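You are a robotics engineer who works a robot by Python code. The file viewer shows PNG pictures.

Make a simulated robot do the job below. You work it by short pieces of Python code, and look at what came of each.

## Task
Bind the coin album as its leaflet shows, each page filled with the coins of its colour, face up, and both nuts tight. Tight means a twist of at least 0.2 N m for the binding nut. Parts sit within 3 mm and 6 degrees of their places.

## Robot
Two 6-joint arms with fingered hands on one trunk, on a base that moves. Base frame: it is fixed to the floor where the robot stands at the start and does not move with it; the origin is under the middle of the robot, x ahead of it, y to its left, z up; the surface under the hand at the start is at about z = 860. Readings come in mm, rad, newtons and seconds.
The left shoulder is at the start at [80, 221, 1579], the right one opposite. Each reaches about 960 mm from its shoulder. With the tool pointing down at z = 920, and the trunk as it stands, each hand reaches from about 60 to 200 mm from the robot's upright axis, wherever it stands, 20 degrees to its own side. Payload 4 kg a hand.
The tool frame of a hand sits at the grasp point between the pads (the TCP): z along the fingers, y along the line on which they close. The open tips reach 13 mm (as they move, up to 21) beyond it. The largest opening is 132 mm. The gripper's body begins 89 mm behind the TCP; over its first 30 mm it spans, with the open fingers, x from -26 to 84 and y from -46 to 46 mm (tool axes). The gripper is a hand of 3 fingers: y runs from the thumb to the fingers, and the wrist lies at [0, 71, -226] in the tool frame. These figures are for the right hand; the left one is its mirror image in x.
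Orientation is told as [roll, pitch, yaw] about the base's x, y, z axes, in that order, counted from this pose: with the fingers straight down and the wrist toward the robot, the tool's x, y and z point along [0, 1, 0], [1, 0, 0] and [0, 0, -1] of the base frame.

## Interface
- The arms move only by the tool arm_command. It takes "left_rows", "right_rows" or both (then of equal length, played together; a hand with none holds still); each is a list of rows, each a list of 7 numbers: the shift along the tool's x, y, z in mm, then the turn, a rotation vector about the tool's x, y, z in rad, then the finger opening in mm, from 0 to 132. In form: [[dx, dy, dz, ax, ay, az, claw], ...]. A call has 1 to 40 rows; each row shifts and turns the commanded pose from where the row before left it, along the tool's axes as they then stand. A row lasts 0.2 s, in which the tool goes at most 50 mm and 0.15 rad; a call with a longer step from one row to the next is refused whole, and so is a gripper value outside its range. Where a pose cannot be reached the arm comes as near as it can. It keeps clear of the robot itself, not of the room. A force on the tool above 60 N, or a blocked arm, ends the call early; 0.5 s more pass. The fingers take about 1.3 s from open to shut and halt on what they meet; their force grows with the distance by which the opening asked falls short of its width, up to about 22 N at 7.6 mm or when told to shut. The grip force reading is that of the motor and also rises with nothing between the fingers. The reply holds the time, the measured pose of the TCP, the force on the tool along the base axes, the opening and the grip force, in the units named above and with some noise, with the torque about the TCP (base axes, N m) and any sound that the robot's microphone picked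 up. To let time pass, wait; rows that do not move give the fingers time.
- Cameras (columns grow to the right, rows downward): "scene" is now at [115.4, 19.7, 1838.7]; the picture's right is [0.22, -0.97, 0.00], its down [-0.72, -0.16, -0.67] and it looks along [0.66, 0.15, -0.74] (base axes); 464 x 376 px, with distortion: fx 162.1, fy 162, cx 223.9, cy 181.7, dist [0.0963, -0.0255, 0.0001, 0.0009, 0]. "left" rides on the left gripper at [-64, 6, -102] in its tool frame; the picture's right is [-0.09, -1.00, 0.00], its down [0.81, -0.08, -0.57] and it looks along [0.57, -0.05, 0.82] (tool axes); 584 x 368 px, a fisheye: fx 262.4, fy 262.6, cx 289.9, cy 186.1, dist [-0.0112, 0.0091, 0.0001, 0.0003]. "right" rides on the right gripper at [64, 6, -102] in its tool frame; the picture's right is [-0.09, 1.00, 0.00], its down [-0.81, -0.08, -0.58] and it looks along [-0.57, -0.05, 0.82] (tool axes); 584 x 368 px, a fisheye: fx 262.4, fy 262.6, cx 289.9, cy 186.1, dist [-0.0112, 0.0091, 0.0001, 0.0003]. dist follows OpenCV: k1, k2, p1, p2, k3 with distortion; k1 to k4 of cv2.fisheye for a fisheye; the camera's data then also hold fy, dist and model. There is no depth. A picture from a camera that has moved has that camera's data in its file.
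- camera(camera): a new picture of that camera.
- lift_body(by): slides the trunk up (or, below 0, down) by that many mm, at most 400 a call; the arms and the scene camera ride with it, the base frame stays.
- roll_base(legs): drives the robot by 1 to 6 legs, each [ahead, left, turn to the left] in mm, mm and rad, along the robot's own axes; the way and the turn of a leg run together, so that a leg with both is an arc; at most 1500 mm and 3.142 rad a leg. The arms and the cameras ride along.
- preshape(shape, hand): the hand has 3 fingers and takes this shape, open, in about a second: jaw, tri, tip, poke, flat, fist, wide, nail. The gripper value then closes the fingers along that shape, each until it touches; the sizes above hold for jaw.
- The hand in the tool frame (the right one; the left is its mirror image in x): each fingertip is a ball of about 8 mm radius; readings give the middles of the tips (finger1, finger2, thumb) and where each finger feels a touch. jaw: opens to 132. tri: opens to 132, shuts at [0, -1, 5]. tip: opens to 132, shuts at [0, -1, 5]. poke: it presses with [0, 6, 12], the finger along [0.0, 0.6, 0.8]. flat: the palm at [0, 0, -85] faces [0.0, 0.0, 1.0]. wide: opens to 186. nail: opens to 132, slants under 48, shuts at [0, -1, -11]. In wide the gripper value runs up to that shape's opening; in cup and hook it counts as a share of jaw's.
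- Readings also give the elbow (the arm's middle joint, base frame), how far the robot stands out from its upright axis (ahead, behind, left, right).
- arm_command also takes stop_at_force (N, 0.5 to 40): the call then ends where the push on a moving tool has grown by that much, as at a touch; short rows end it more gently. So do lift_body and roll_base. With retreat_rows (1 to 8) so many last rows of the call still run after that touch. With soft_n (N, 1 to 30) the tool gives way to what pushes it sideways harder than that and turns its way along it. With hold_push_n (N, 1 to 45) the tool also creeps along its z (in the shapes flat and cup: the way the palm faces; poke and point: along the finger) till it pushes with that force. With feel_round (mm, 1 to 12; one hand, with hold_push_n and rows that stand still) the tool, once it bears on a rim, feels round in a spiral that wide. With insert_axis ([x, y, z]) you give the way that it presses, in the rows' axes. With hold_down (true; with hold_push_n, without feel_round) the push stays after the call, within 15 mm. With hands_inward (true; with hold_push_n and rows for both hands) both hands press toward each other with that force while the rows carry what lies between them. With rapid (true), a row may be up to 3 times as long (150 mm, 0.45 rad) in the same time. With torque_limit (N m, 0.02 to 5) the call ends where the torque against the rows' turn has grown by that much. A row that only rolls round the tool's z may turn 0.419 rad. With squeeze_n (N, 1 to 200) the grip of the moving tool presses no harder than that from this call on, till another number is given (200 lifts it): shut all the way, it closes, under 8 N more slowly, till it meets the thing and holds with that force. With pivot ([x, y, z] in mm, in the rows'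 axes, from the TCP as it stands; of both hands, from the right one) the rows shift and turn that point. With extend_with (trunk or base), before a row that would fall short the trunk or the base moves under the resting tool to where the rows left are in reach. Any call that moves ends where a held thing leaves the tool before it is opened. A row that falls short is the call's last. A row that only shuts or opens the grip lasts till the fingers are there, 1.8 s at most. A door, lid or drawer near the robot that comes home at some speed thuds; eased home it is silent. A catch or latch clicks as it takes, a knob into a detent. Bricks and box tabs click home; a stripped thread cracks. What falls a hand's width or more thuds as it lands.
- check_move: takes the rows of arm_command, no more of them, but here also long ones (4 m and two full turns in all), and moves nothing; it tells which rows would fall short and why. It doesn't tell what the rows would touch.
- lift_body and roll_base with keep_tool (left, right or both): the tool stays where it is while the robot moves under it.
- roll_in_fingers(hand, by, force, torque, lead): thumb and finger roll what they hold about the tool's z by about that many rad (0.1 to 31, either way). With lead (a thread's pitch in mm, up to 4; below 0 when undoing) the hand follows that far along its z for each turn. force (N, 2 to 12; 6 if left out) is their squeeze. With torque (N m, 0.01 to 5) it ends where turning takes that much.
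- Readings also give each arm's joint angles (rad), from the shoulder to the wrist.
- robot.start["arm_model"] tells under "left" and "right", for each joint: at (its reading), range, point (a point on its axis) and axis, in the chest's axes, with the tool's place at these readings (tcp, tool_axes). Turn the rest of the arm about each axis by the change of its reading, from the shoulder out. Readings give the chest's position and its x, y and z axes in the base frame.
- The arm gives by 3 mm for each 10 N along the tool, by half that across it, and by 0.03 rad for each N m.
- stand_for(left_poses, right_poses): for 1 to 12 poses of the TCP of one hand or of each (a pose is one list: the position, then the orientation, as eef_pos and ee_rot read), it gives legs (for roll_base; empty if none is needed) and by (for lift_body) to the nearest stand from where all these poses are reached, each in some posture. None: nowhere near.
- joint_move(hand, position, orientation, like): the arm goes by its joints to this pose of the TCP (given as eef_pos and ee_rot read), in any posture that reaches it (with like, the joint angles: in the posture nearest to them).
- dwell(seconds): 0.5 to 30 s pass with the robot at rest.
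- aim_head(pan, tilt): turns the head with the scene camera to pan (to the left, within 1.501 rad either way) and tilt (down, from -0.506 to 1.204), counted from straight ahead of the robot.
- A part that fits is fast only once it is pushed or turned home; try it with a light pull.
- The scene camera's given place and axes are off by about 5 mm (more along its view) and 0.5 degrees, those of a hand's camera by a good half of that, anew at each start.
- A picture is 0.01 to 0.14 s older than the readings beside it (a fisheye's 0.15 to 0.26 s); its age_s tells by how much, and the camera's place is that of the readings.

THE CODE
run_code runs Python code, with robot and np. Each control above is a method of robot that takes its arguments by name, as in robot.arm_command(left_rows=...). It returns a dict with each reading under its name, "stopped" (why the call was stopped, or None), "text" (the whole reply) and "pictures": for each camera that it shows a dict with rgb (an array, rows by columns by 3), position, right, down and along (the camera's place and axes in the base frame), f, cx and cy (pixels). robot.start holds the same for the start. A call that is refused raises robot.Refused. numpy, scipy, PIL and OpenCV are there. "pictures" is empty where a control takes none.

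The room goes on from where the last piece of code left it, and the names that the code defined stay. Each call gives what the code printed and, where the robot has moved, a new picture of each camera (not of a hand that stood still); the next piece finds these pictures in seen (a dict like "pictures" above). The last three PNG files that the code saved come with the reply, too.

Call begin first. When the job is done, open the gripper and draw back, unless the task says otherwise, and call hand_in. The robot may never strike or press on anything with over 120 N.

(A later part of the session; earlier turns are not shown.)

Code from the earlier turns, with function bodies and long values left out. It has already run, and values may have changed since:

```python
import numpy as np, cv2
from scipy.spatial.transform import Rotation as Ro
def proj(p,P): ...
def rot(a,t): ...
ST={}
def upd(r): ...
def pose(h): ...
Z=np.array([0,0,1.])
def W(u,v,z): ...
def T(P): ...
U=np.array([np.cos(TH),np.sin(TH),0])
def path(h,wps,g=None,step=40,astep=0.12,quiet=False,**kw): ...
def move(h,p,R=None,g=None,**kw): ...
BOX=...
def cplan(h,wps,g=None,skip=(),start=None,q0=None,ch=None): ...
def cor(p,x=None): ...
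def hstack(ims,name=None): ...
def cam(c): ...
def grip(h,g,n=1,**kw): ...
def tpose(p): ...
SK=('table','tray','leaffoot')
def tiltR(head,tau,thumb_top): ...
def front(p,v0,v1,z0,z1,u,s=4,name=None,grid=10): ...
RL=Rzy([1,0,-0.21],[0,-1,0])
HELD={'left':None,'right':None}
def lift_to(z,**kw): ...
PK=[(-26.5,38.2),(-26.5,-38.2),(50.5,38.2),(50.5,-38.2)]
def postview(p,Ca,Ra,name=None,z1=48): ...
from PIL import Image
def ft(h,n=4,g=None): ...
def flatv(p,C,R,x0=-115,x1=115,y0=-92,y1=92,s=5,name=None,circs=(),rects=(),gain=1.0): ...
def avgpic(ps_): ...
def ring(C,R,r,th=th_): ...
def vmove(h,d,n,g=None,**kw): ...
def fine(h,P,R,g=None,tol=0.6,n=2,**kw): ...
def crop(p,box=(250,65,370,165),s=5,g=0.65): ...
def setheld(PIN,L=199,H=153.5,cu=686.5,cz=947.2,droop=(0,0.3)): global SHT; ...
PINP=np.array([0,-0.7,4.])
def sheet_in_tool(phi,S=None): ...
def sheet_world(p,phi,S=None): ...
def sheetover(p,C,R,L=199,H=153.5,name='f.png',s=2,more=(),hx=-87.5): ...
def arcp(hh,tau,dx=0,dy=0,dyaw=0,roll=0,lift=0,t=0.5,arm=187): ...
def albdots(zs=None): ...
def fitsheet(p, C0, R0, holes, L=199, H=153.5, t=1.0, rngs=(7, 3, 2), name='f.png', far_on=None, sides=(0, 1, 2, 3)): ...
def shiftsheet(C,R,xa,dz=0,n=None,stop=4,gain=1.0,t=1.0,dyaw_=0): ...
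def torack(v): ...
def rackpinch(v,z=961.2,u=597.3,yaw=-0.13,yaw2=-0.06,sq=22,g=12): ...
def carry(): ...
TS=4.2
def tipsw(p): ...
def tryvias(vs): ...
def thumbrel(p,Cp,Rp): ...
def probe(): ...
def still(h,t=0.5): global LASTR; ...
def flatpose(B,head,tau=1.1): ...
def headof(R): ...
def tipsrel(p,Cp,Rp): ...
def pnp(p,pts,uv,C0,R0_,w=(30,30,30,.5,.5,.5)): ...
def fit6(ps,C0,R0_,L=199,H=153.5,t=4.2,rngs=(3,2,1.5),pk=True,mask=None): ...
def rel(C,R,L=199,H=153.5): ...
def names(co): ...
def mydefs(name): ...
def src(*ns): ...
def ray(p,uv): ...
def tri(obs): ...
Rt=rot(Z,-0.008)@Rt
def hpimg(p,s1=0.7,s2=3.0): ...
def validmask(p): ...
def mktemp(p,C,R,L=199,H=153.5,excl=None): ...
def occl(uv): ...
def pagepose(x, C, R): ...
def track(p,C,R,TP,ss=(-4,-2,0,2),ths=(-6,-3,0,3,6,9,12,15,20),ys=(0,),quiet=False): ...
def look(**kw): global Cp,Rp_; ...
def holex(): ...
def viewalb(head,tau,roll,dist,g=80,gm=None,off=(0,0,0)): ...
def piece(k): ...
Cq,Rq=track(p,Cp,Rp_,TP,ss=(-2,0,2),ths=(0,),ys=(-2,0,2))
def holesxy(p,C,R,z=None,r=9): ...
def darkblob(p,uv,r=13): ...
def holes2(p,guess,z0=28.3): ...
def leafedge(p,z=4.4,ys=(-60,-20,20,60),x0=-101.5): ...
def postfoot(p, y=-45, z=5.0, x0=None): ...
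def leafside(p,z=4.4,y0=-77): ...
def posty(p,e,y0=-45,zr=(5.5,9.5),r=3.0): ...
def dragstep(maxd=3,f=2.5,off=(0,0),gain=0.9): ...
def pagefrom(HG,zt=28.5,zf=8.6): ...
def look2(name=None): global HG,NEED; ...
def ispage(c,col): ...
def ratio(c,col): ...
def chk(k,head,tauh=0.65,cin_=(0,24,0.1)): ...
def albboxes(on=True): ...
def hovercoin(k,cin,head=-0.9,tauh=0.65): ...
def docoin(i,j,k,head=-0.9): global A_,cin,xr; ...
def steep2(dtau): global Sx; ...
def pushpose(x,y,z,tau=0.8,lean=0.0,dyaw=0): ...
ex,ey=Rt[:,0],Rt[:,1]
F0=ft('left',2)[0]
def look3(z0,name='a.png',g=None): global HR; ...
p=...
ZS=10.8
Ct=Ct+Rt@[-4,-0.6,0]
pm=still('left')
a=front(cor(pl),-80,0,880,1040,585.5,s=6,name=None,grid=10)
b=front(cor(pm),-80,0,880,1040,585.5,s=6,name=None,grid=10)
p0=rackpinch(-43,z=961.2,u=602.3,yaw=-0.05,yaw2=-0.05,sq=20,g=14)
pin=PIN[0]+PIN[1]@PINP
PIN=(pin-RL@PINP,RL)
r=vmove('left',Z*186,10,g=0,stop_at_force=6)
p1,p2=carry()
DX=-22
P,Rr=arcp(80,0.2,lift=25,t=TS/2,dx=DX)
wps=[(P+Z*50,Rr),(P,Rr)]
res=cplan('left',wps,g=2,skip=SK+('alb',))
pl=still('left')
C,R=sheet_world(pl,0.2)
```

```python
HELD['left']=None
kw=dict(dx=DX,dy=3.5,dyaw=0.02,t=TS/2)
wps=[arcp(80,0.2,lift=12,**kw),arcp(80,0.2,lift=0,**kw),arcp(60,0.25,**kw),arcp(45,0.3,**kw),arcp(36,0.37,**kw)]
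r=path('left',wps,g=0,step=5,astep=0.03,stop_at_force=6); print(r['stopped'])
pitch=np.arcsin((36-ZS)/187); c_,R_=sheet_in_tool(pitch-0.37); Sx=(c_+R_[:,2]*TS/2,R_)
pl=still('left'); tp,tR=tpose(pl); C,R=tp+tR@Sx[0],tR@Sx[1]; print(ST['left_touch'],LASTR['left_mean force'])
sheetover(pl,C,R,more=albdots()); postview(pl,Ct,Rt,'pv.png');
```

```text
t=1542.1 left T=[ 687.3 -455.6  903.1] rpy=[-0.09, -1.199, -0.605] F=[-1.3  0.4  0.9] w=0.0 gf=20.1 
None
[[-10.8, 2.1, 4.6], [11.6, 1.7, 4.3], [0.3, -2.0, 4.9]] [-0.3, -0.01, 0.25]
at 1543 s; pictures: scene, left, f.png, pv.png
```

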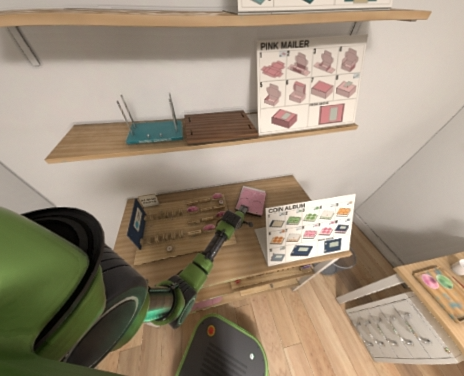

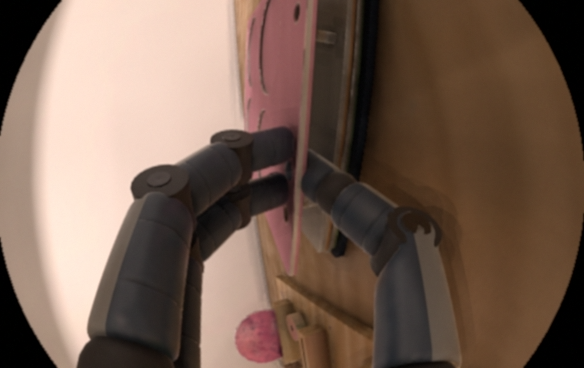

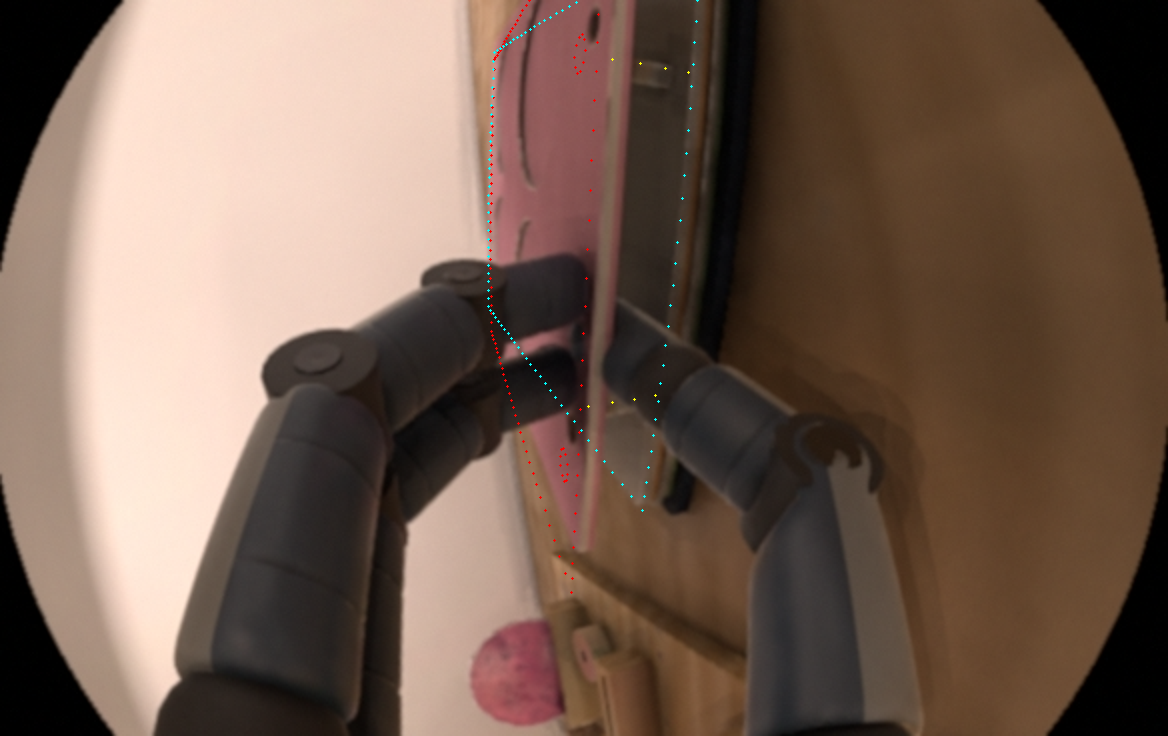

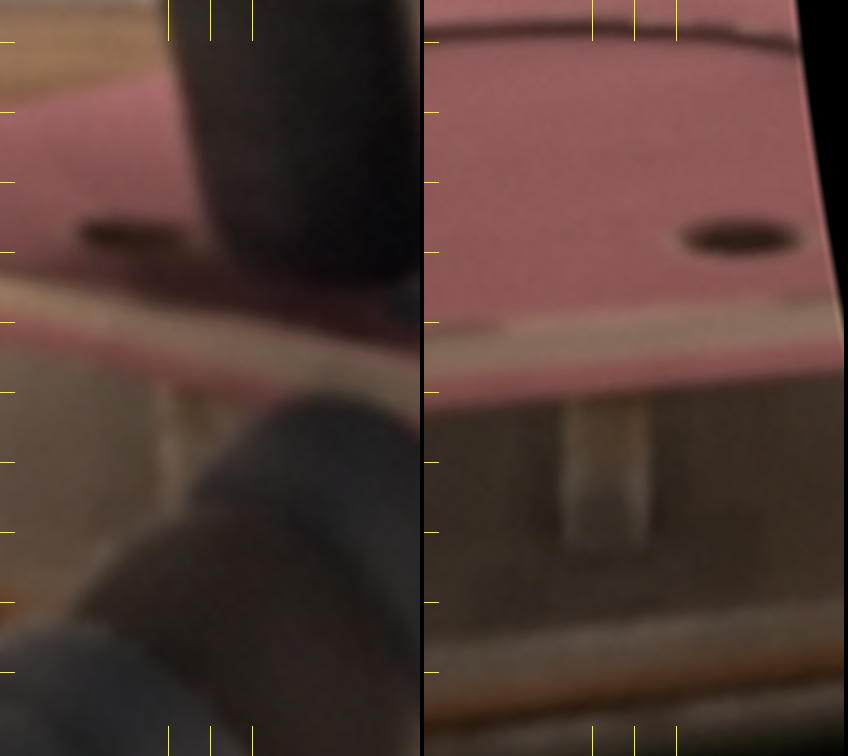

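```python
print(LASTR['text'][:700])
hs=[np.array([286.3,214.0]),darkblob(pl,np.array([297,12.]),r=10)]; print(hs)
C,R=fitsheet(pl,C-R[:,1]*7+R[:,0]*3,R,hs,t=TS,far_on=ZS+0.3)
tp,tR=tpose(pl); Sx=(tR.T@(C-tp),tR.T@R); print((tipsw(pl)-C)@R)
Image.fromarray(crop(pl,(230,90,370,290),5,0.6)).save('z.png')
```

```text
t: 1542.6
left_eef_pos: [824.3, 24.5, 903.3]
left_ee_rot: [-0.091, -1.2, 0.008]
left_contact_force: [0.6, 0.0, -0.2]
left_mean force: [-0.3, -0.01, 0.25]
left_wrist_torque: [-0.01, -0.15, -0.03]
left_width: 0.0
left_gripper_force: 19.3
left_shape: jaw
left_fingertips: [[-12.5, 4.8, 3.8], [12.3, 5.3, 2.9], [0.2, -7.6, 4.4]]
left_joint angles: [-0.164, 0.08, 0.0, 1.529, -0.007, -1.103, 0.082]
left_elbow: [296.6, 91.8, 1075.4]
right_eef_pos: [299.8, -626.8, 974.9]
right_ee_rot: [-0.127, -0.041, 0.676]
right_contact_force: [-0.5, 0.5, -1.2]
right_mean force: [0.24, -0.13, 0.07]
right_wrist_torque: [0.01, -0.01, 0.0]
right_width: 29.5
right_gripper_force: 0.0
right_shape: jaw
right_fingertips: [[
[array([286.3, 214. ]), array([296.57,  12.09])]
sheet fit [ 1.11  0.21 -2.29  0.35 -0.75 -4.21] [23, 21, 15, 5] 1.21
  holes [-103.5   41.3   33.1] [-105.   -48.7   33.8] rpy [-0.007, 0.132, -0.018] pinch [-87.1  21.5  -0.5]
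[[-88.08   8.98   4.95]
 [-84.75  33.57   5.53]
 [-88.35  21.84  -7.3 ]]
at 1543 s; pictures: f.png, z.png
```

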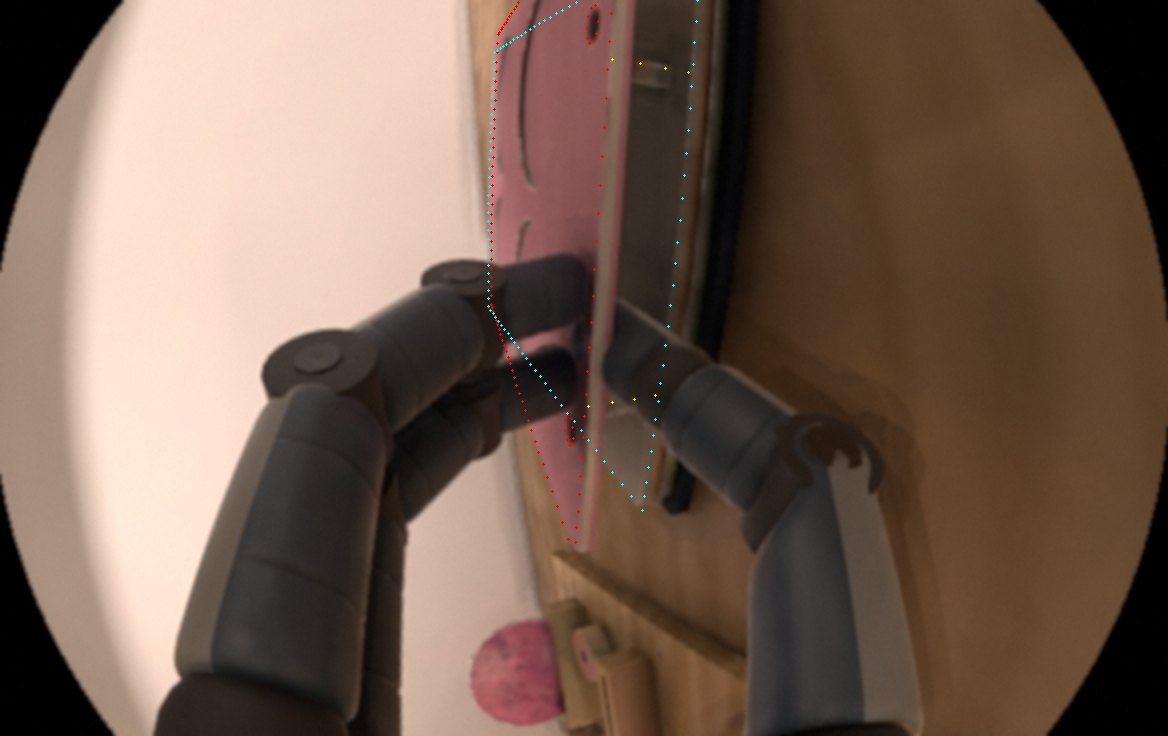

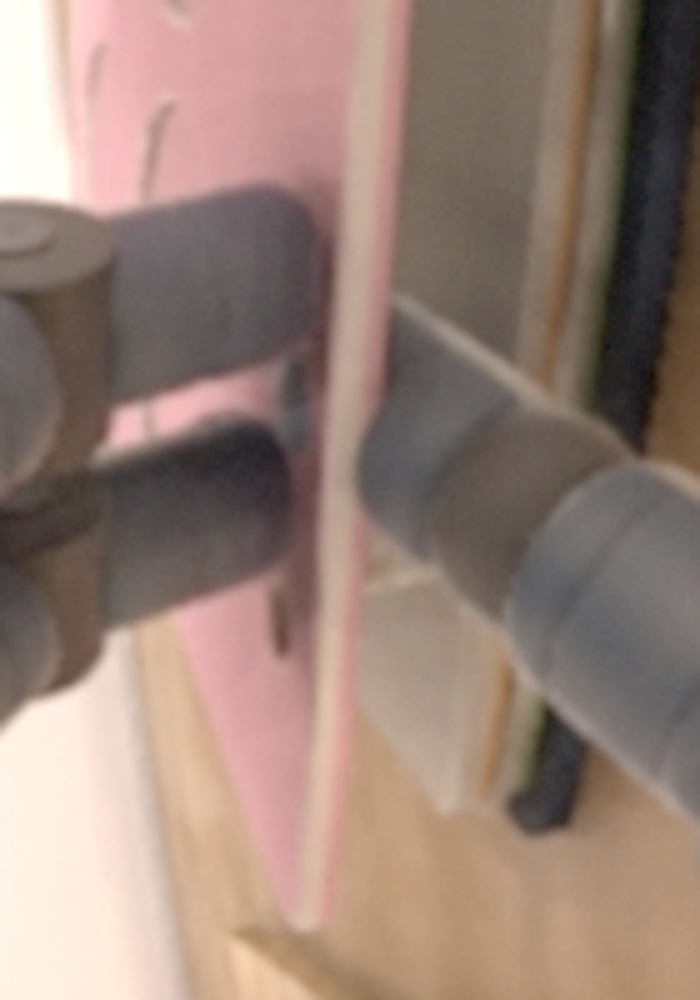

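```python
xa=np.array([0,1.8])
r=shiftsheet(C,R,xa+[-21,0.3],dz=-2,t=TS,dyaw_=0.005); print(r['stopped'])
def remeas2(Sx,t,L=199,H=153.5):
    p=still('left'); tp,tR=tpose(p); C,R=tp+tR@Sx[0],tR@Sx[1]
    hs=[darkblob(p,proj(cor(p),(C+R@[-87.5,y,0])[None])[0],r=r_) for y,r_ in ((45,6),(-45,11))]; print(hs,'touch' in LASTR['text'],ST['left_fingertips'])
    C,R=fitsheet(p,C,R,hs,L,H,t,far_on=ZS+0.3); postview(p,Ct,Rt,'pv.png')
    return p,C,R,(tR.T@(C-tp),tR.T@R)
pl,C,R,Sx=remeas2(Sx,TS)
```

```text
shift [-4.25  5.8  -2.  ] yaw 0.023
None
[array([283.41, 210.09]), array([293.11,  11.72])] False [[-11.7, 0.4, 2.5], [12.2, -1.5, 1.3], [0.3, 3.2, -0.8]]
sheet fit [ 2.86 -0.98  1.27  0.69 -3.38  2.79] [25, 7, 5, 10] 1.73
  holes [-107.3   43.8   33.1] [-104.7  -46.2   32.6] rpy [0.005, 0.101, 0.029] pinch [-90.   22.5  -1.7]
at 1544 s; pictures: scene, left, f.png, pv.png
```

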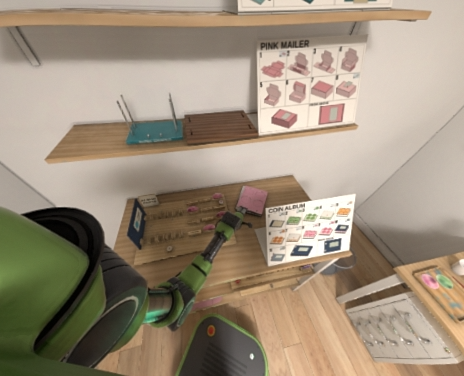

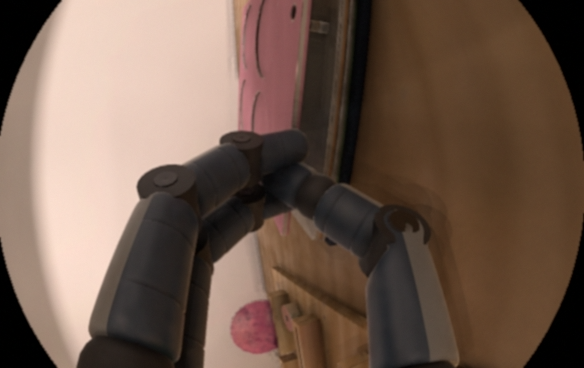

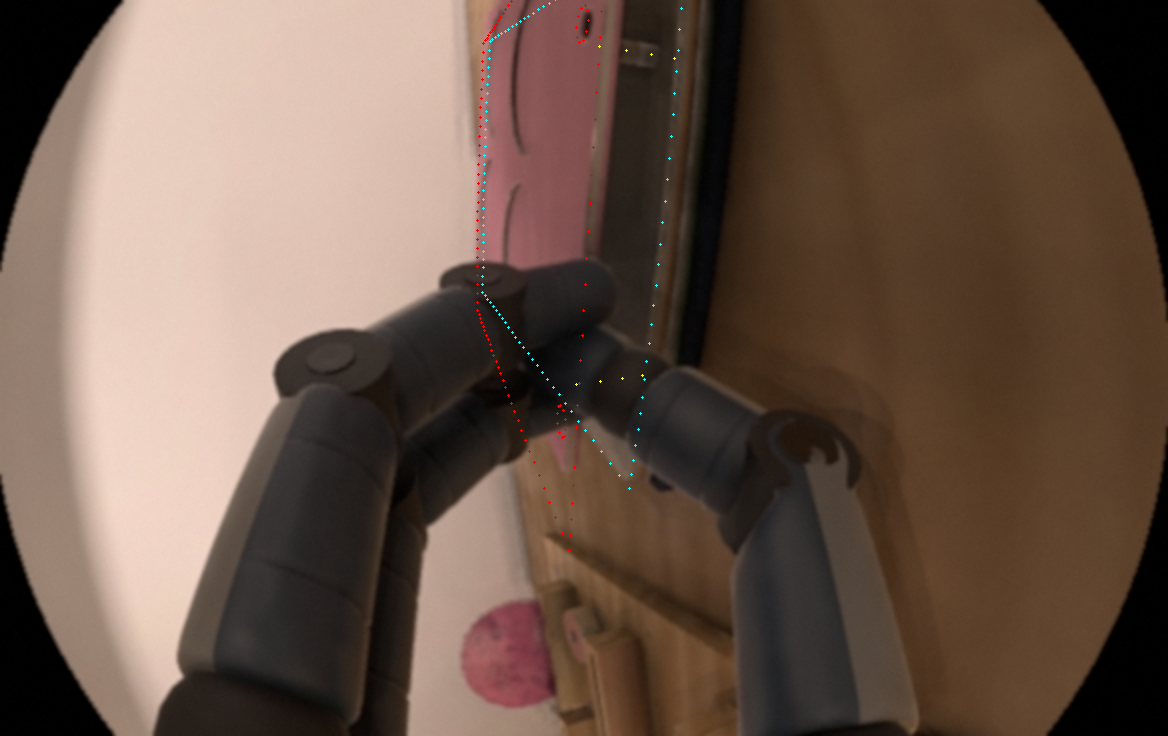

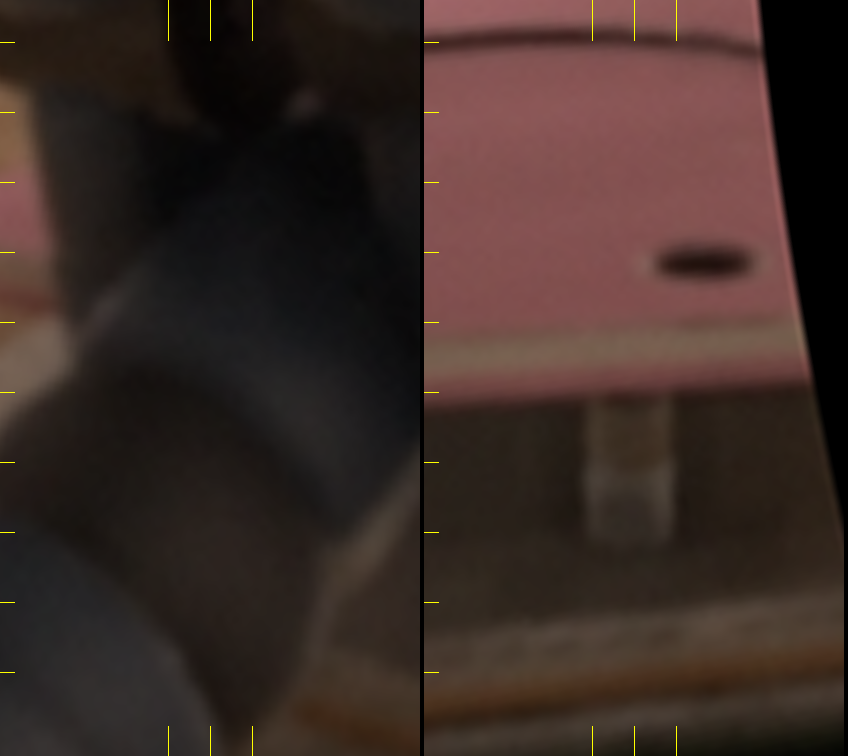

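```python
vmove('left',-ex*15+Z*8,3,g=0,quiet=True); vmove('left',Z*75,3,g=40,quiet=True)
pa=viewalb(-0.8,0.75,-0.9,215)
Image.fromarray(pa['rgb']).resize((1168,736),Image.BICUBIC).save('a.png')
hstack([flatv(pa,Ct+Z*z,Rt,-125,125,-100,100,s=3,rects=[(199,153.5)],circs=[(-87.5,45,3),(-87.5,-45,3)],gain=1.1) for z in (ZS,29.5)],'b.png');
```

```text
at 1549 s; pictures: scene, left, a.png, b.png
```

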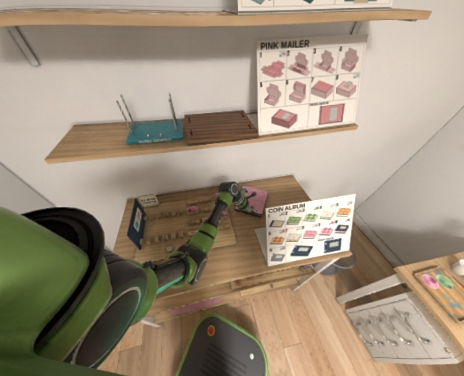

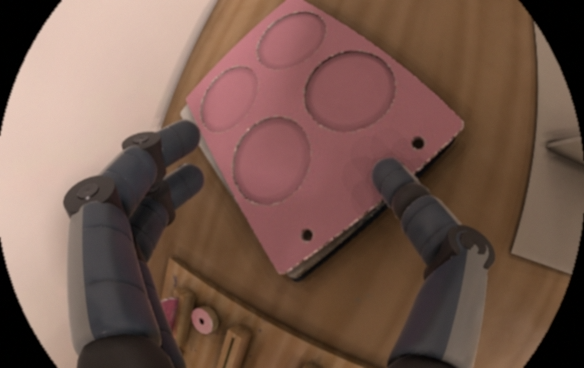

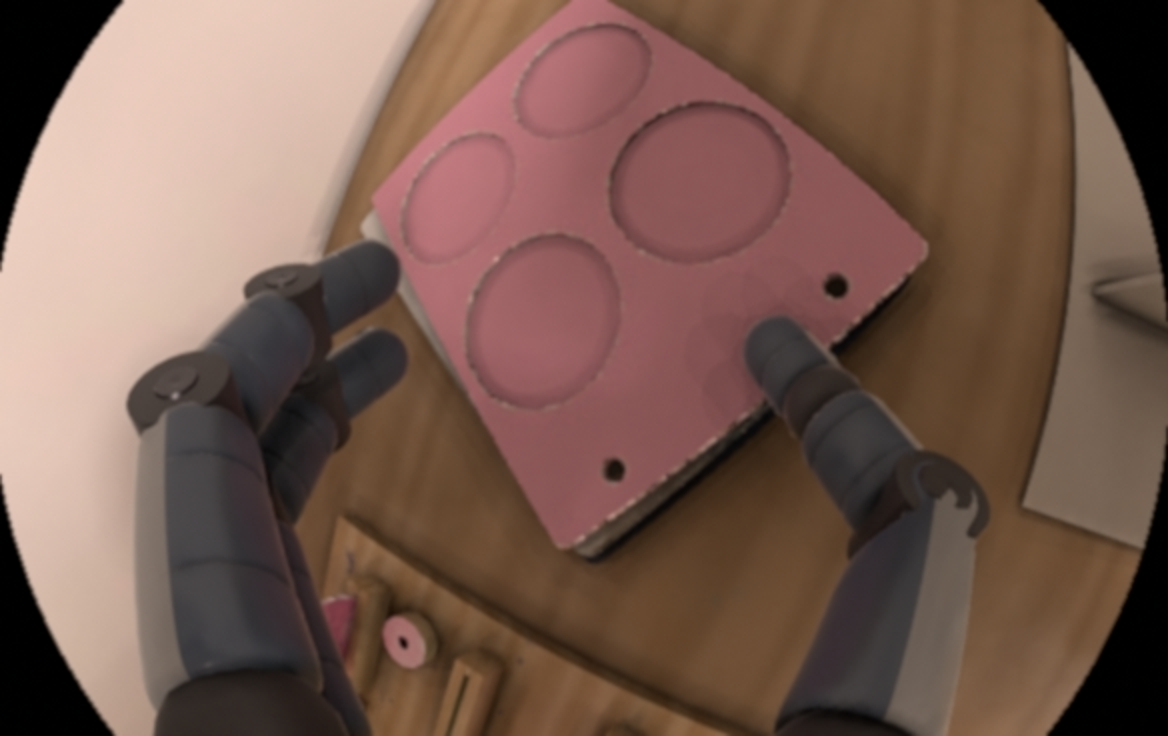

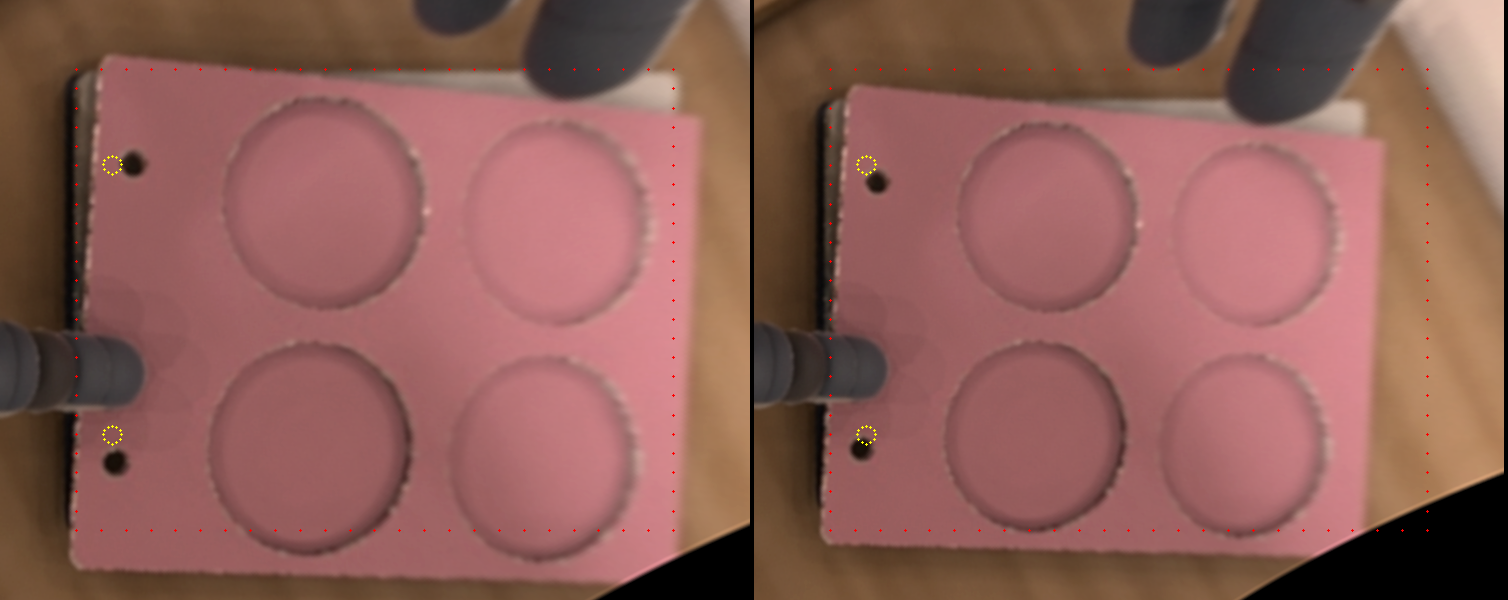

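```python
HG=[(-83.7,39.3),(-89.3,-49.7)]
Cp,Rp_=pagefrom(HG,29.5,15.0); Cp,Rp_=fit6([pa],Cp,Rp_,rngs=(4,3,2)); rel(Cp,Rp_)
vmove('left',Z*25,2,g=132,quiet=True); grip('left',132,2,squeeze_n=200,quiet=True)
r=robot.preshape(shape='flat',hand='left'); upd(r); print(ST['left_fingertips'])
for i in range(4):
    r=grip('left',132,5,quiet=True); print(ST['left_fingertips'],ST['left_width'])
```

```text
fit6 [ 0.22  0.26 -0.75 -0.3  -0.43  0.31] [(np.int64(93), [True, True])] 0.32
holeL [-83.7  39.7  28.2] holeR [-89.  -50.1  28.5] farL [104.4  60.3  14.5] farR [ 95.2 -93.   14.9] 
[[-12.2, 24.3, 15.9], [11.7, 24.5, 15.9], [-0.4, 21.9, 0.8]]
[[-12.2, 24.3, 15.9], [11.7, 24.5, 15.9], [-0.2, 21.5, 0.8]] 0.0
[[-12.2, 24.3, 15.9], [11.7, 24.5, 15.9], [-0.1, 22.2, 0.7]] 0.0
[[-12.2, 24.3, 15.9], [11.7, 24.5, 15.9], [-0.1, 22.2, 0.7]] 0.0
[[-12.2, 24.3, 15.9], [11.7, 24.5, 15.9], [-0.1, 22.2, 0.7]] 0.0
at 1557 s; pictures: scene, left
```

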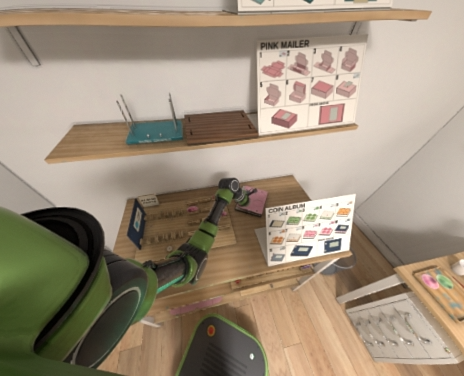

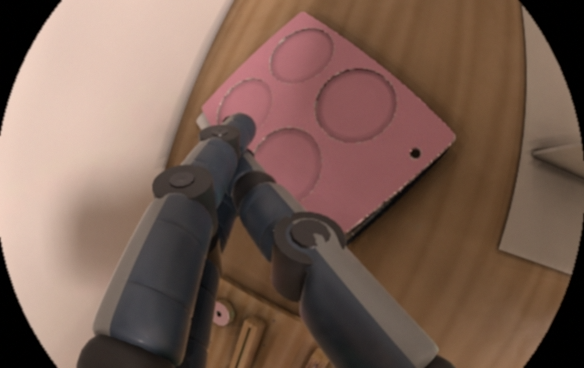

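```python
for g in (100,132,60,132):
    r=grip('left',g,1,quiet=True); r=grip('left',g,4,quiet=True); print(g,ST['left_fingertips'],ST['left_width'],ST['left_gripper_force'])
    if g==132 and ST['left_fingertips'][2][1]>36: break
```

```text
100 [[-12.2, 24.3, 15.9], [11.7, 24.5, 15.9], [-0.1, 22.2, 0.7]] 0.0 0.1
132 [[-12.2, 24.3, 15.9], [11.7, 24.5, 15.9], [-0.1, 22.2, 0.7]] 0.0 0.1
60 [[-12.2, 24.3, 15.9], [11.7, 24.5, 15.9], [-0.1, 22.2, 0.7]] 0.0 0.0
132 [[-12.2, 24.3, 15.9], [11.7, 24.5, 15.9], [-0.1, 22.2, 0.7]] 0.0 0.2
at 1582 s; pictures: scene
```

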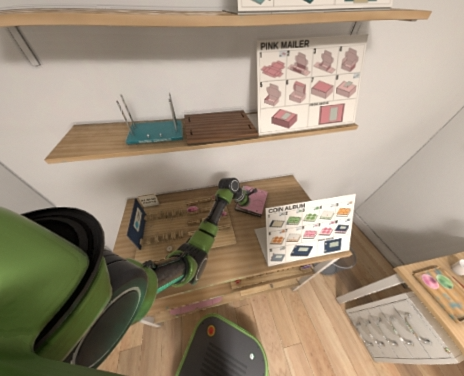

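```python
FT2=np.array([0,24.4,15.9]); R=tiltR(-0.8,1.0,False); B=W(650,-440,860+8); print(Rt.T@(B-Ct))
P=B-R@FT2
res=cplan('left',[(P+Z*70,R),(P+Z*10,R),(P,R)],g=10,skip=('table','alb')); print(res); assert res['clear'][0]>20 and res['err']<1
path('left',[(P+Z*70,R),(P+Z*6,R)],g=132,quiet=True,step=20)
r=vmove('left',-Z*12,12,g=132,stop_at_force=3); print(r['stopped'])
upd(robot.dwell(seconds=1)); print(ST['left_fingertips'],ST['left_mean force'])
vmove('left',Z*25,5,g=132,quiet=True); upd(robot.dwell(seconds=1)); print(ST['left_fingertips'])
```

```text
[-146.27   14.31    3.2 ]
{'err': np.float64(1.8), 'margin': np.float64(0.0), 'clear': (7.0, 'tray', 8), 'q': array([-0.17,  0.24,  0.  ,  1.45, -0.  , -1.82, -0.04]), 'jump': np.float64(0.1)}
Traceback (most recent call last):
  File "code325", line 3, in <module>
    res=cplan('left',[(P+Z*70,R),(P+Z*10,R),(P,R)],g=10,skip=('table','alb')); print(res); assert res['clear'][0]>20 and res['err']<1
                                                                                                  ^^^^^^^^^^^^^^^^^^^^^^^^^^^^^^^^^^^
AssertionError
at 1582 s; pictures: none, as the robot has not moved
```

```python
for uv_,h_ in (((850,-425),-0.5),((830,-415),-0.4),((860,-430),-0.3),((800,-410),-0.3)):
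    R=tiltR(h_,1.0,False); P=W(*uv_,868)-R@FT2
    print(uv_,np.round(Rt.T@(W(*uv_,868)-Ct)),cplan('left',[(P+Z*70,R),(P+Z*10,R),(P,R)],g=10,skip=('table','alb','tray')))
print(BOX['tray'])
```

```text
(850, -425) [ 21. 125.   3.] {'err': np.float64(0.0), 'margin': np.float64(0.24), 'clear': (25.4, 'hold22', 8), 'q': array([ 0.03,  0.81,  0.  ,  0.52,  0.01, -1.45,  0.06]), 'jump': np.float64(0.17)}
(830, -415) [ -1. 124.   3.] {'err': np.float64(0.0), 'margin': np.float64(0.21), 'clear': (19.9, 'hold22', 8), 'q': array([ 0.01,  0.68,  0.  ,  0.76,  0.02, -1.56,  0.18]), 'jump': np.float64(0.12)}
(860, -430) [ 32. 125.   3.] {'err': np.float64(3.0), 'margin': np.float64(0.18), 'clear': (43.7, 'hold22', 18), 'q': array([ 0.  ,  0.96,  0.  ,  0.21,  0.04, -1.29,  0.28]), 'jump': np.float64(0.31)}
(800, -410) [-30. 114.   3.] {'err': np.float64(0.0), 'margin': np.float64(0.15), 'clear': (18.2, 'c12', 18), 'q': array([-0.02,  0.57,  0.  ,  0.95,  0.04, -1.64,  0.32]), 'jump': np.float64(0.12)}
([505, -360, 860], [860, 145, 872])
at 1582 s; pictures: none, as the robot has not moved
```

```python
R=tiltR(-0.42,1.0,False); P=W(848,-432,868)-R@FT2
res=cplan('left',[(P+Z*90,R),(P+Z*10,R),(P,R)],g=10,skip=('table','alb','tray')); print(res); assert res['clear'][0]>20 and res['err']<1
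path('left',[(P+Z*90,R),(P+Z*6,R)],g=132,quiet=True,step=20)
r=vmove('left',-Z*12,12,g=132,stop_at_force=3); print(r['stopped'])
upd(robot.dwell(seconds=1)); print(ST['left_fingertips'],ST['left_mean force'])
vmove('left',Z*25,5,g=132,quiet=True); upd(robot.dwell(seconds=1)); print(ST['left_fingertips'])
```

```text
{'err': np.float64(0.0), 'margin': np.float64(0.21), 'clear': (36.5, 'hold22', 8), 'q': array([ 0.01,  0.83,  0.  ,  0.47,  0.02, -1.43,  0.16]), 'jump': np.float64(0.16)}
t=1587.1 left T=[ 821.7 -420.7  868. ] rpy=[-0.003, -0.575, -0.418] F=[-0.7  0.1  1.3] w=0.0 gf=0.1 STOP stopped in row 10 (left hand): the force on the tool changed by as much as was asked; the commanded pose now l
stopped in row 10 (left hand): the force on the tool changed by as much as was asked; the commanded pose now lies on the row's line, as far along as the tool got
[[-12.2, 24.3, 15.9], [11.7, 24.5, 15.9], [-0.1, 22.2, 0.7]] [0.04, -0.05, 2.26]
[[-12.2, 24.3, 15.9], [11.7, 24.5, 15.9], [-0.1, 22.2, 0.7]]
at 1590 s; pictures: scene, left
```

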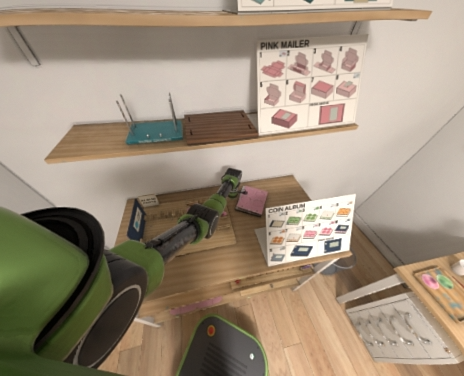

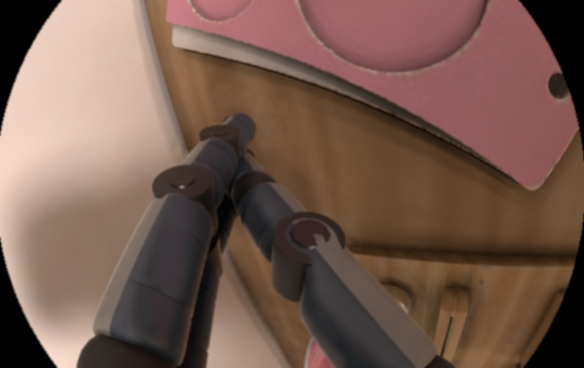

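```python
F1=np.array([-12.2,24.3,15.9]); F2=np.array([11.7,24.5,15.9])
FPOLY=np.array([(60,368),(145,170),(200,122),(235,108),(260,118),(262,160),(300,205),(345,215),(355,245),(450,350),(470,368)],np.int32)
RF=tiltR(-0.62,1.0,False)@rot([0,0,1],-0.1)
B2=Cp+Rp_@np.r_[np.array(PK[2])+[0,19],5+10]; P=B2-RF@F2; print(Rp_.T@(P+RF@F1-Cp))
res=cplan('left',[(pose('left')[0]+Z*50,pose('left')[1]),(P+Z*35,RF),(P-Z*10,RF)],g=10,skip=('table','alb','tray','post0','post1')); print(res); assert res['clear'][0]>20 and res['err']<1
path('left',[(pose('left')[0]+Z*50,pose('left')[1]),(P+Z*35,RF),(P,RF)],g=132,quiet=True,step=15); fine('left',P,RF,g=132)
upd(robot.dwell(seconds=0.5)); p=avgpic([cam('left') for _ in range(3)])
Cq,Rq=fit6([p],Cp,Rp_,rngs=(4,3,2)); rel(Cq,Rq); print(tipsrel(p,Cq,Rq)+[99.5,0,0])
sheetover(p,Cq,Rq,name='a.png',more=[np.vstack([ring(Cq+Rq@[a,b,0],Rq,32.7,np.linspace(0,6.28,30))[0] for a,b in PK]),albdots()[0]]);
```

```text
[51.03 33.33 16.16]
{'err': np.float64(15.2), 'margin': np.float64(0.18), 'clear': (51.4, 'hold22', 8), 'q': array([-0.08,  0.99,  0.  ,  0.21,  0.08, -1.28,  0.11]), 'jump': np.float64(0.4)}
Traceback (most recent call last):
  File "code328", line 5, in <module>
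    res=cplan('left',[(pose('left')[0]+Z*50,pose('left')[1]),(P+Z*35,RF),(P-Z*10,RF)],g=10,skip=('table','alb','tray','post0','post1')); print(res); assert res['clear'][0]>20 and res['err']<1
                                                                                                                                                            ^^^^^^^^^^^^^^^^^^^^^^^^^^^^^^^^^^^
AssertionError
at 1590 s; pictures: none, as the robot has not moved
```

```python
vmove('left',Z*50-U*20,3,g=132,quiet=True); lift_to(1385,keep_tool='left')
res=cplan('left',[(P+Z*35,RF),(P-Z*10,RF),(P-Z*10+Rt[:,1]*20,RF)],g=10,skip=('table','alb','tray','post0','post1')); print(res); assert res['clear'][0]>20 and res['err']<1
path('left',[(P+Z*35,RF),(P,RF)],g=132,quiet=True,step=15); fine('left',P,RF,g=132)
upd(robot.dwell(seconds=0.5)); p=avgpic([cam('left') for _ in range(3)])
Cq,Rq=fit6([p],Cp,Rp_,rngs=(4,3,2)); rel(Cq,Rq); print(tipsrel(p,Cq,Rq)+[99.5,0,0])
sheetover(p,Cq,Rq,name='a.png',more=[np.vstack([ring(Cq+Rq@[a,b,0],Rq,32.7,np.linspace(0,6.28,30))[0] for a,b in PK]),albdots()[0]]);
```

```text
chest 1386.3 None
{'err': np.float64(0.0), 'margin': np.float64(0.11), 'clear': (87.5, 'hold22', 8), 'q': array([-0.05,  0.93,  0.  ,  0.52,  0.07, -1.58,  0.11]), 'jump': np.float64(0.19)}
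fit6 [ 0.16  0.45 -0.08  0.22 -0.01 -0.66] [(np.int64(54), [True, False])] 0.3
holeL [-83.2  40.7  28.2] holeR [-89.1 -49.1  28.3] farL [105.   60.   14.5] farR [ 94.9 -93.1  14.7] 
[[50.18 32.98 15.6 ]
 [49.59 56.84 14.46]]
at 1597 s; pictures: scene, right, left, a.png
```

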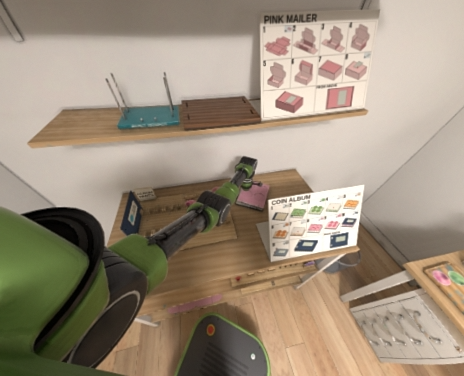

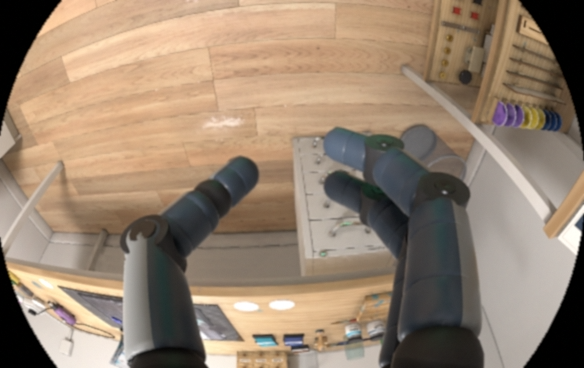

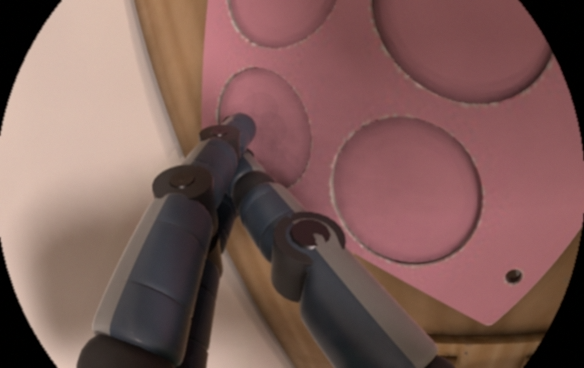

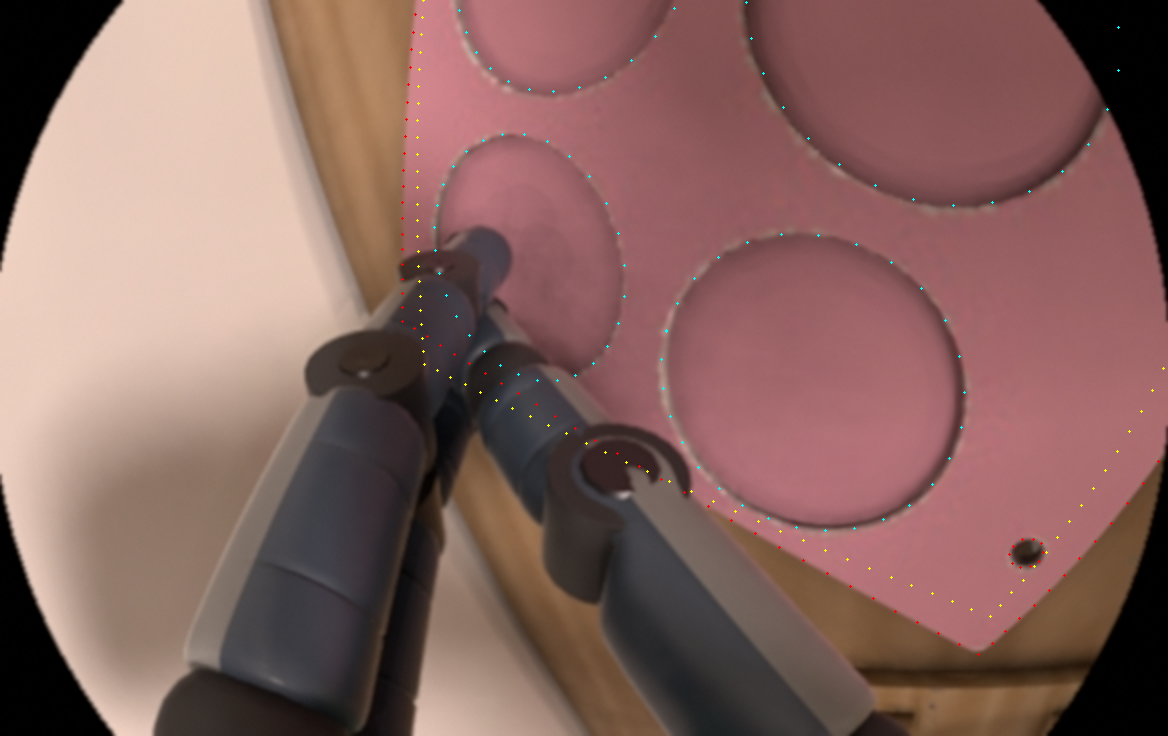

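```python
Cp,Rp_=Cq,Rq; TP=mktemp(p,Cp,Rp_); print(len(TP[0]))
def pagepose(x,C,R):
    Pv=C+R@[0,0,0]; M=Ro.from_rotvec(Rt@np.array([x[3],x[4]*0.3,x[5]])*1e-2).as_matrix()
    return Pv+M@(C-Pv)+Rt@x[:3],M@R
def lookp(ys=(-2,0,2,4),**kw):
    global Cp,Rp_
    p=still('left'); F=Rt.T@(np.array(LASTR['left_mean force'])-F0)
    Cp,Rp_=track(p,Cp,Rp_,TP,ss=(-2,0,2),ths=(0,),ys=ys)
    print('   yaw',round(Ro.from_matrix(Rt.T@Rp_).as_euler('xyz')[2],3),'tips',np.round(tipsrel(p,Cp,Rp_)+[99.5,0,0],1).tolist(),'F',np.round(F,1),ST['left_fingertips'][2])
    return p,F
F0=ft('left',3)[0]
vmove('left',-Z*7,4,g=132,quiet=True); p,F=lookp()
for i in range(5):
    if F[2]>1.0: break
    vmove('left',-Z*1.0,2,g=132,quiet=True); p,F=lookp()
```

```text
4143
track 0.94 tilt 0.073 holeL [-83.1  41.3  27.9] holeR [-89.2 -48.5  28. ] farL [105.1  60.5  14.3] farR [ 94.8 -92.7  14.5] 
   yaw -0.067 tips [[51.5, 33.6, 9.1], [50.9, 57.4, 8.0]] F [ 0.1  0.  -0.1] [-0.1, 22.2, 0.7]
track 0.93 tilt 0.073 holeL [-83.9  40.9  27.8] holeR [-89.8 -48.9  28. ] farL [104.3  60.3  14.1] farR [ 94.2 -92.9  14.4] 
   yaw -0.066 tips [[51.5, 32.9, 8.3], [50.9, 56.7, 7.2]] F [-0.1 -0.   0.5] [-0.1, 22.2, 0.7]
track 0.94 tilt 0.073 holeL [-84.2  40.1  27.2] holeR [-90.4 -49.7  27.4] farL [104.   59.   13.4] farR [ 93.5 -94.1  13.8] 
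   yaw -0.068 tips [[41.9, 32.2, 2.4], [42.2, 57.0, 3.6]] F [0.7 0.2 3.8] [-0.1, 37.9, -9.1]
at 1604 s; pictures: scene, left
```

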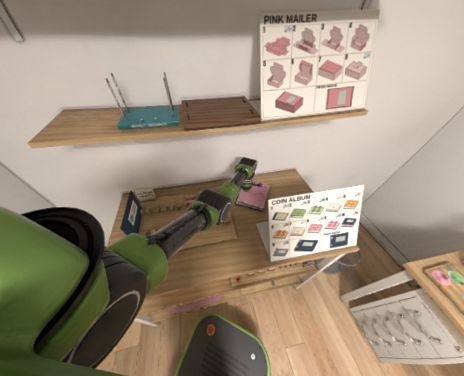

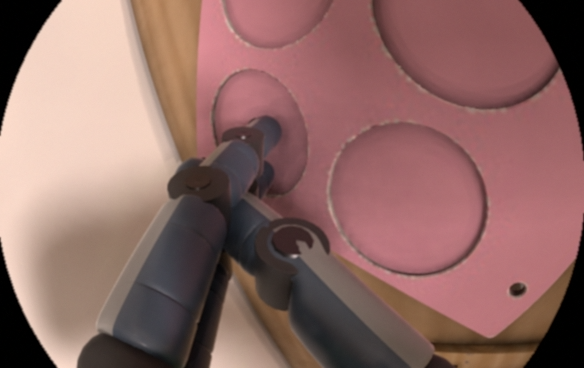

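```python
FPOLY=np.array([(70,368),(150,165),(235,122),(275,110),(297,125),(296,215),(330,225),(335,262),(445,345),(470,368)],np.int32)
vmove('left',Z*10+ex*3,4,g=132,quiet=True); upd(robot.dwell(seconds=1.0)); p,F=lookp(ys=(0,)); print(ST['left_fingertips'])
tr=tipsrel(p,Cp,Rp_)[1]+[99.5,0,0]
vmove('left',Rp_@np.array([50.5-tr[0],58-tr[1],7.3-tr[2]]),4,g=132,quiet=True); p,F=lookp(ys=(0,))
for i in range(5):
    if F[2]>0.9: break
    vmove('left',-Z*1.0,2,g=132,quiet=True); p,F=lookp(ys=(0,))
```

```text
track 0.94 tilt 0.074 holeL [-86.  41.  29.] holeR [-92.1 -48.8  29.1] farL [102.2  60.1  15.1] farR [ 91.9 -93.1  15.4] 
   yaw -0.067 tips [[40.8, 32.9, 8.7], [39.8, 57.2, 8.1]] F [-0.3 -0.1 -0.1] [-0.4, 40.5, -12.0]
[[-12.1, 7.8, 14.0], [12.2, 8.0, 13.3], [-0.4, 40.5, -12.0]]
track 0.92 tilt 0.075 holeL [-84.4  41.4  29.3] holeR [-90.4 -48.4  29.6] farL [103.8  60.5  15.1] farR [ 93.5 -92.6  15.5] 
   yaw -0.067 tips [[50.0, 33.1, 8.3], [48.9, 57.4, 7.7]] F [-0.  -0.4 -0.4] [-0.4, 40.5, -12.0]
track 0.92 tilt 0.075 holeL [-85.6  41.7  28.1] holeR [-91.6 -48.1  28.2] farL [102.6  60.8  14. ] farR [ 92.3 -92.3  14.3] 
   yaw -0.067 tips [[50.9, 33.2, 7.6], [49.9, 57.5, 7.0]] F [ 0.   0.1 -0.2] [-0.4, 40.5, -12.0]
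track 0.91 tilt 0.076 holeL [-85.8  41.9  28.5] holeR [-91.8 -47.9  28.6] farL [102.3  61.1  14.3] farR [ 92.1 -92.   14.5] 
   yaw -0.067 tips [[51.0, 32.9, 8.7], [50.3, 56.9, 6.5]] F [0.2 0.2 0.1] [-0.4, 40.5, -12.0]
track 0.9 tilt 0.077 holeL [-86.8  38.8  28.1] holeR [-92.2 -51.   28.2] farL [101.3  59.2  13.6] farR [ 91.9 -94.   13.9] 
   yaw -0.061 tips [[53.4, 33.2, 6.1], [52.5, 57.2, 5.6]] F [0.8 0.3 2.6] [-0.4, 40.5, -12.0]
at 1614 s; pictures: scene, left
```

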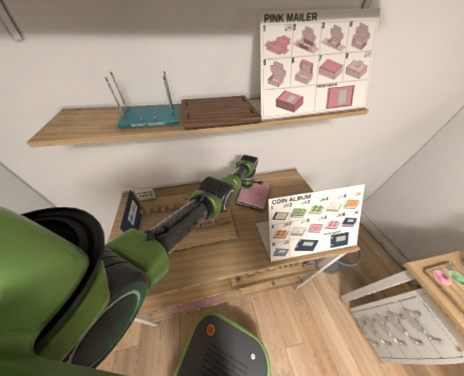

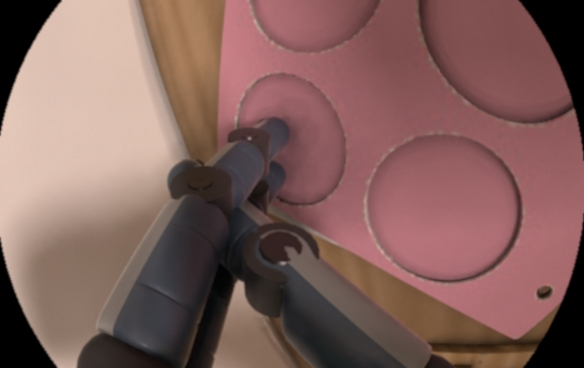

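```python
vmove('left',ey*8+Z*0.7-ex*1,5,g=132,quiet=True); p,F=lookp()
for i in range(5):
    yaw=Ro.from_matrix(Rt.T@Rp_).as_euler('xyz')[2]
    if yaw>-0.003: break
    d=float(np.clip((0.005-yaw)*138,1.2,3.5))
    vmove('left',ey*d+Z*float(np.clip((F[2]-1.2)*0.25,-0.5,0.5)),3,g=132,quiet=True); p,F=lookp()
```

```text
track 0.91 tilt 0.077 holeL [-88.7  38.9  28.6] holeR [-92.9 -51.   28.5] farL [99.  61.9 14.2] farR [ 91.9 -91.4  14.1] 
   yaw -0.047 tips [[51.5, 40.8, 6.5], [50.9, 64.8, 5.9]] F [0.3 0.3 0.5] [-0.4, 40.5, -12.0]
track 0.89 tilt 0.074 holeL [-90.   37.7  28.4] holeR [-92.4 -52.3  28.4] farL [97.2 64.4 14.4] farR [ 93.1 -89.   14.5] 
   yaw -0.027 tips [[54.0, 42.5, 5.5], [54.3, 66.5, 5.2]] F [0.1 0.3 0.7] [-0.3, 39.4, -10.8]
track 0.89 tilt 0.075 holeL [-92.7  36.   28.6] holeR [-92.7 -54.   28.7] farL [93.8 67.7 14.6] farR [ 93.7 -85.8  14.8] 
   yaw -0.0 tips [[52.9, 44.1, 4.7], [57.4, 67.7, 6.2]] F [0.2 0.1 2.2] [0.1, 40.5, -11.6]
at 1620 s; pictures: scene, left
```

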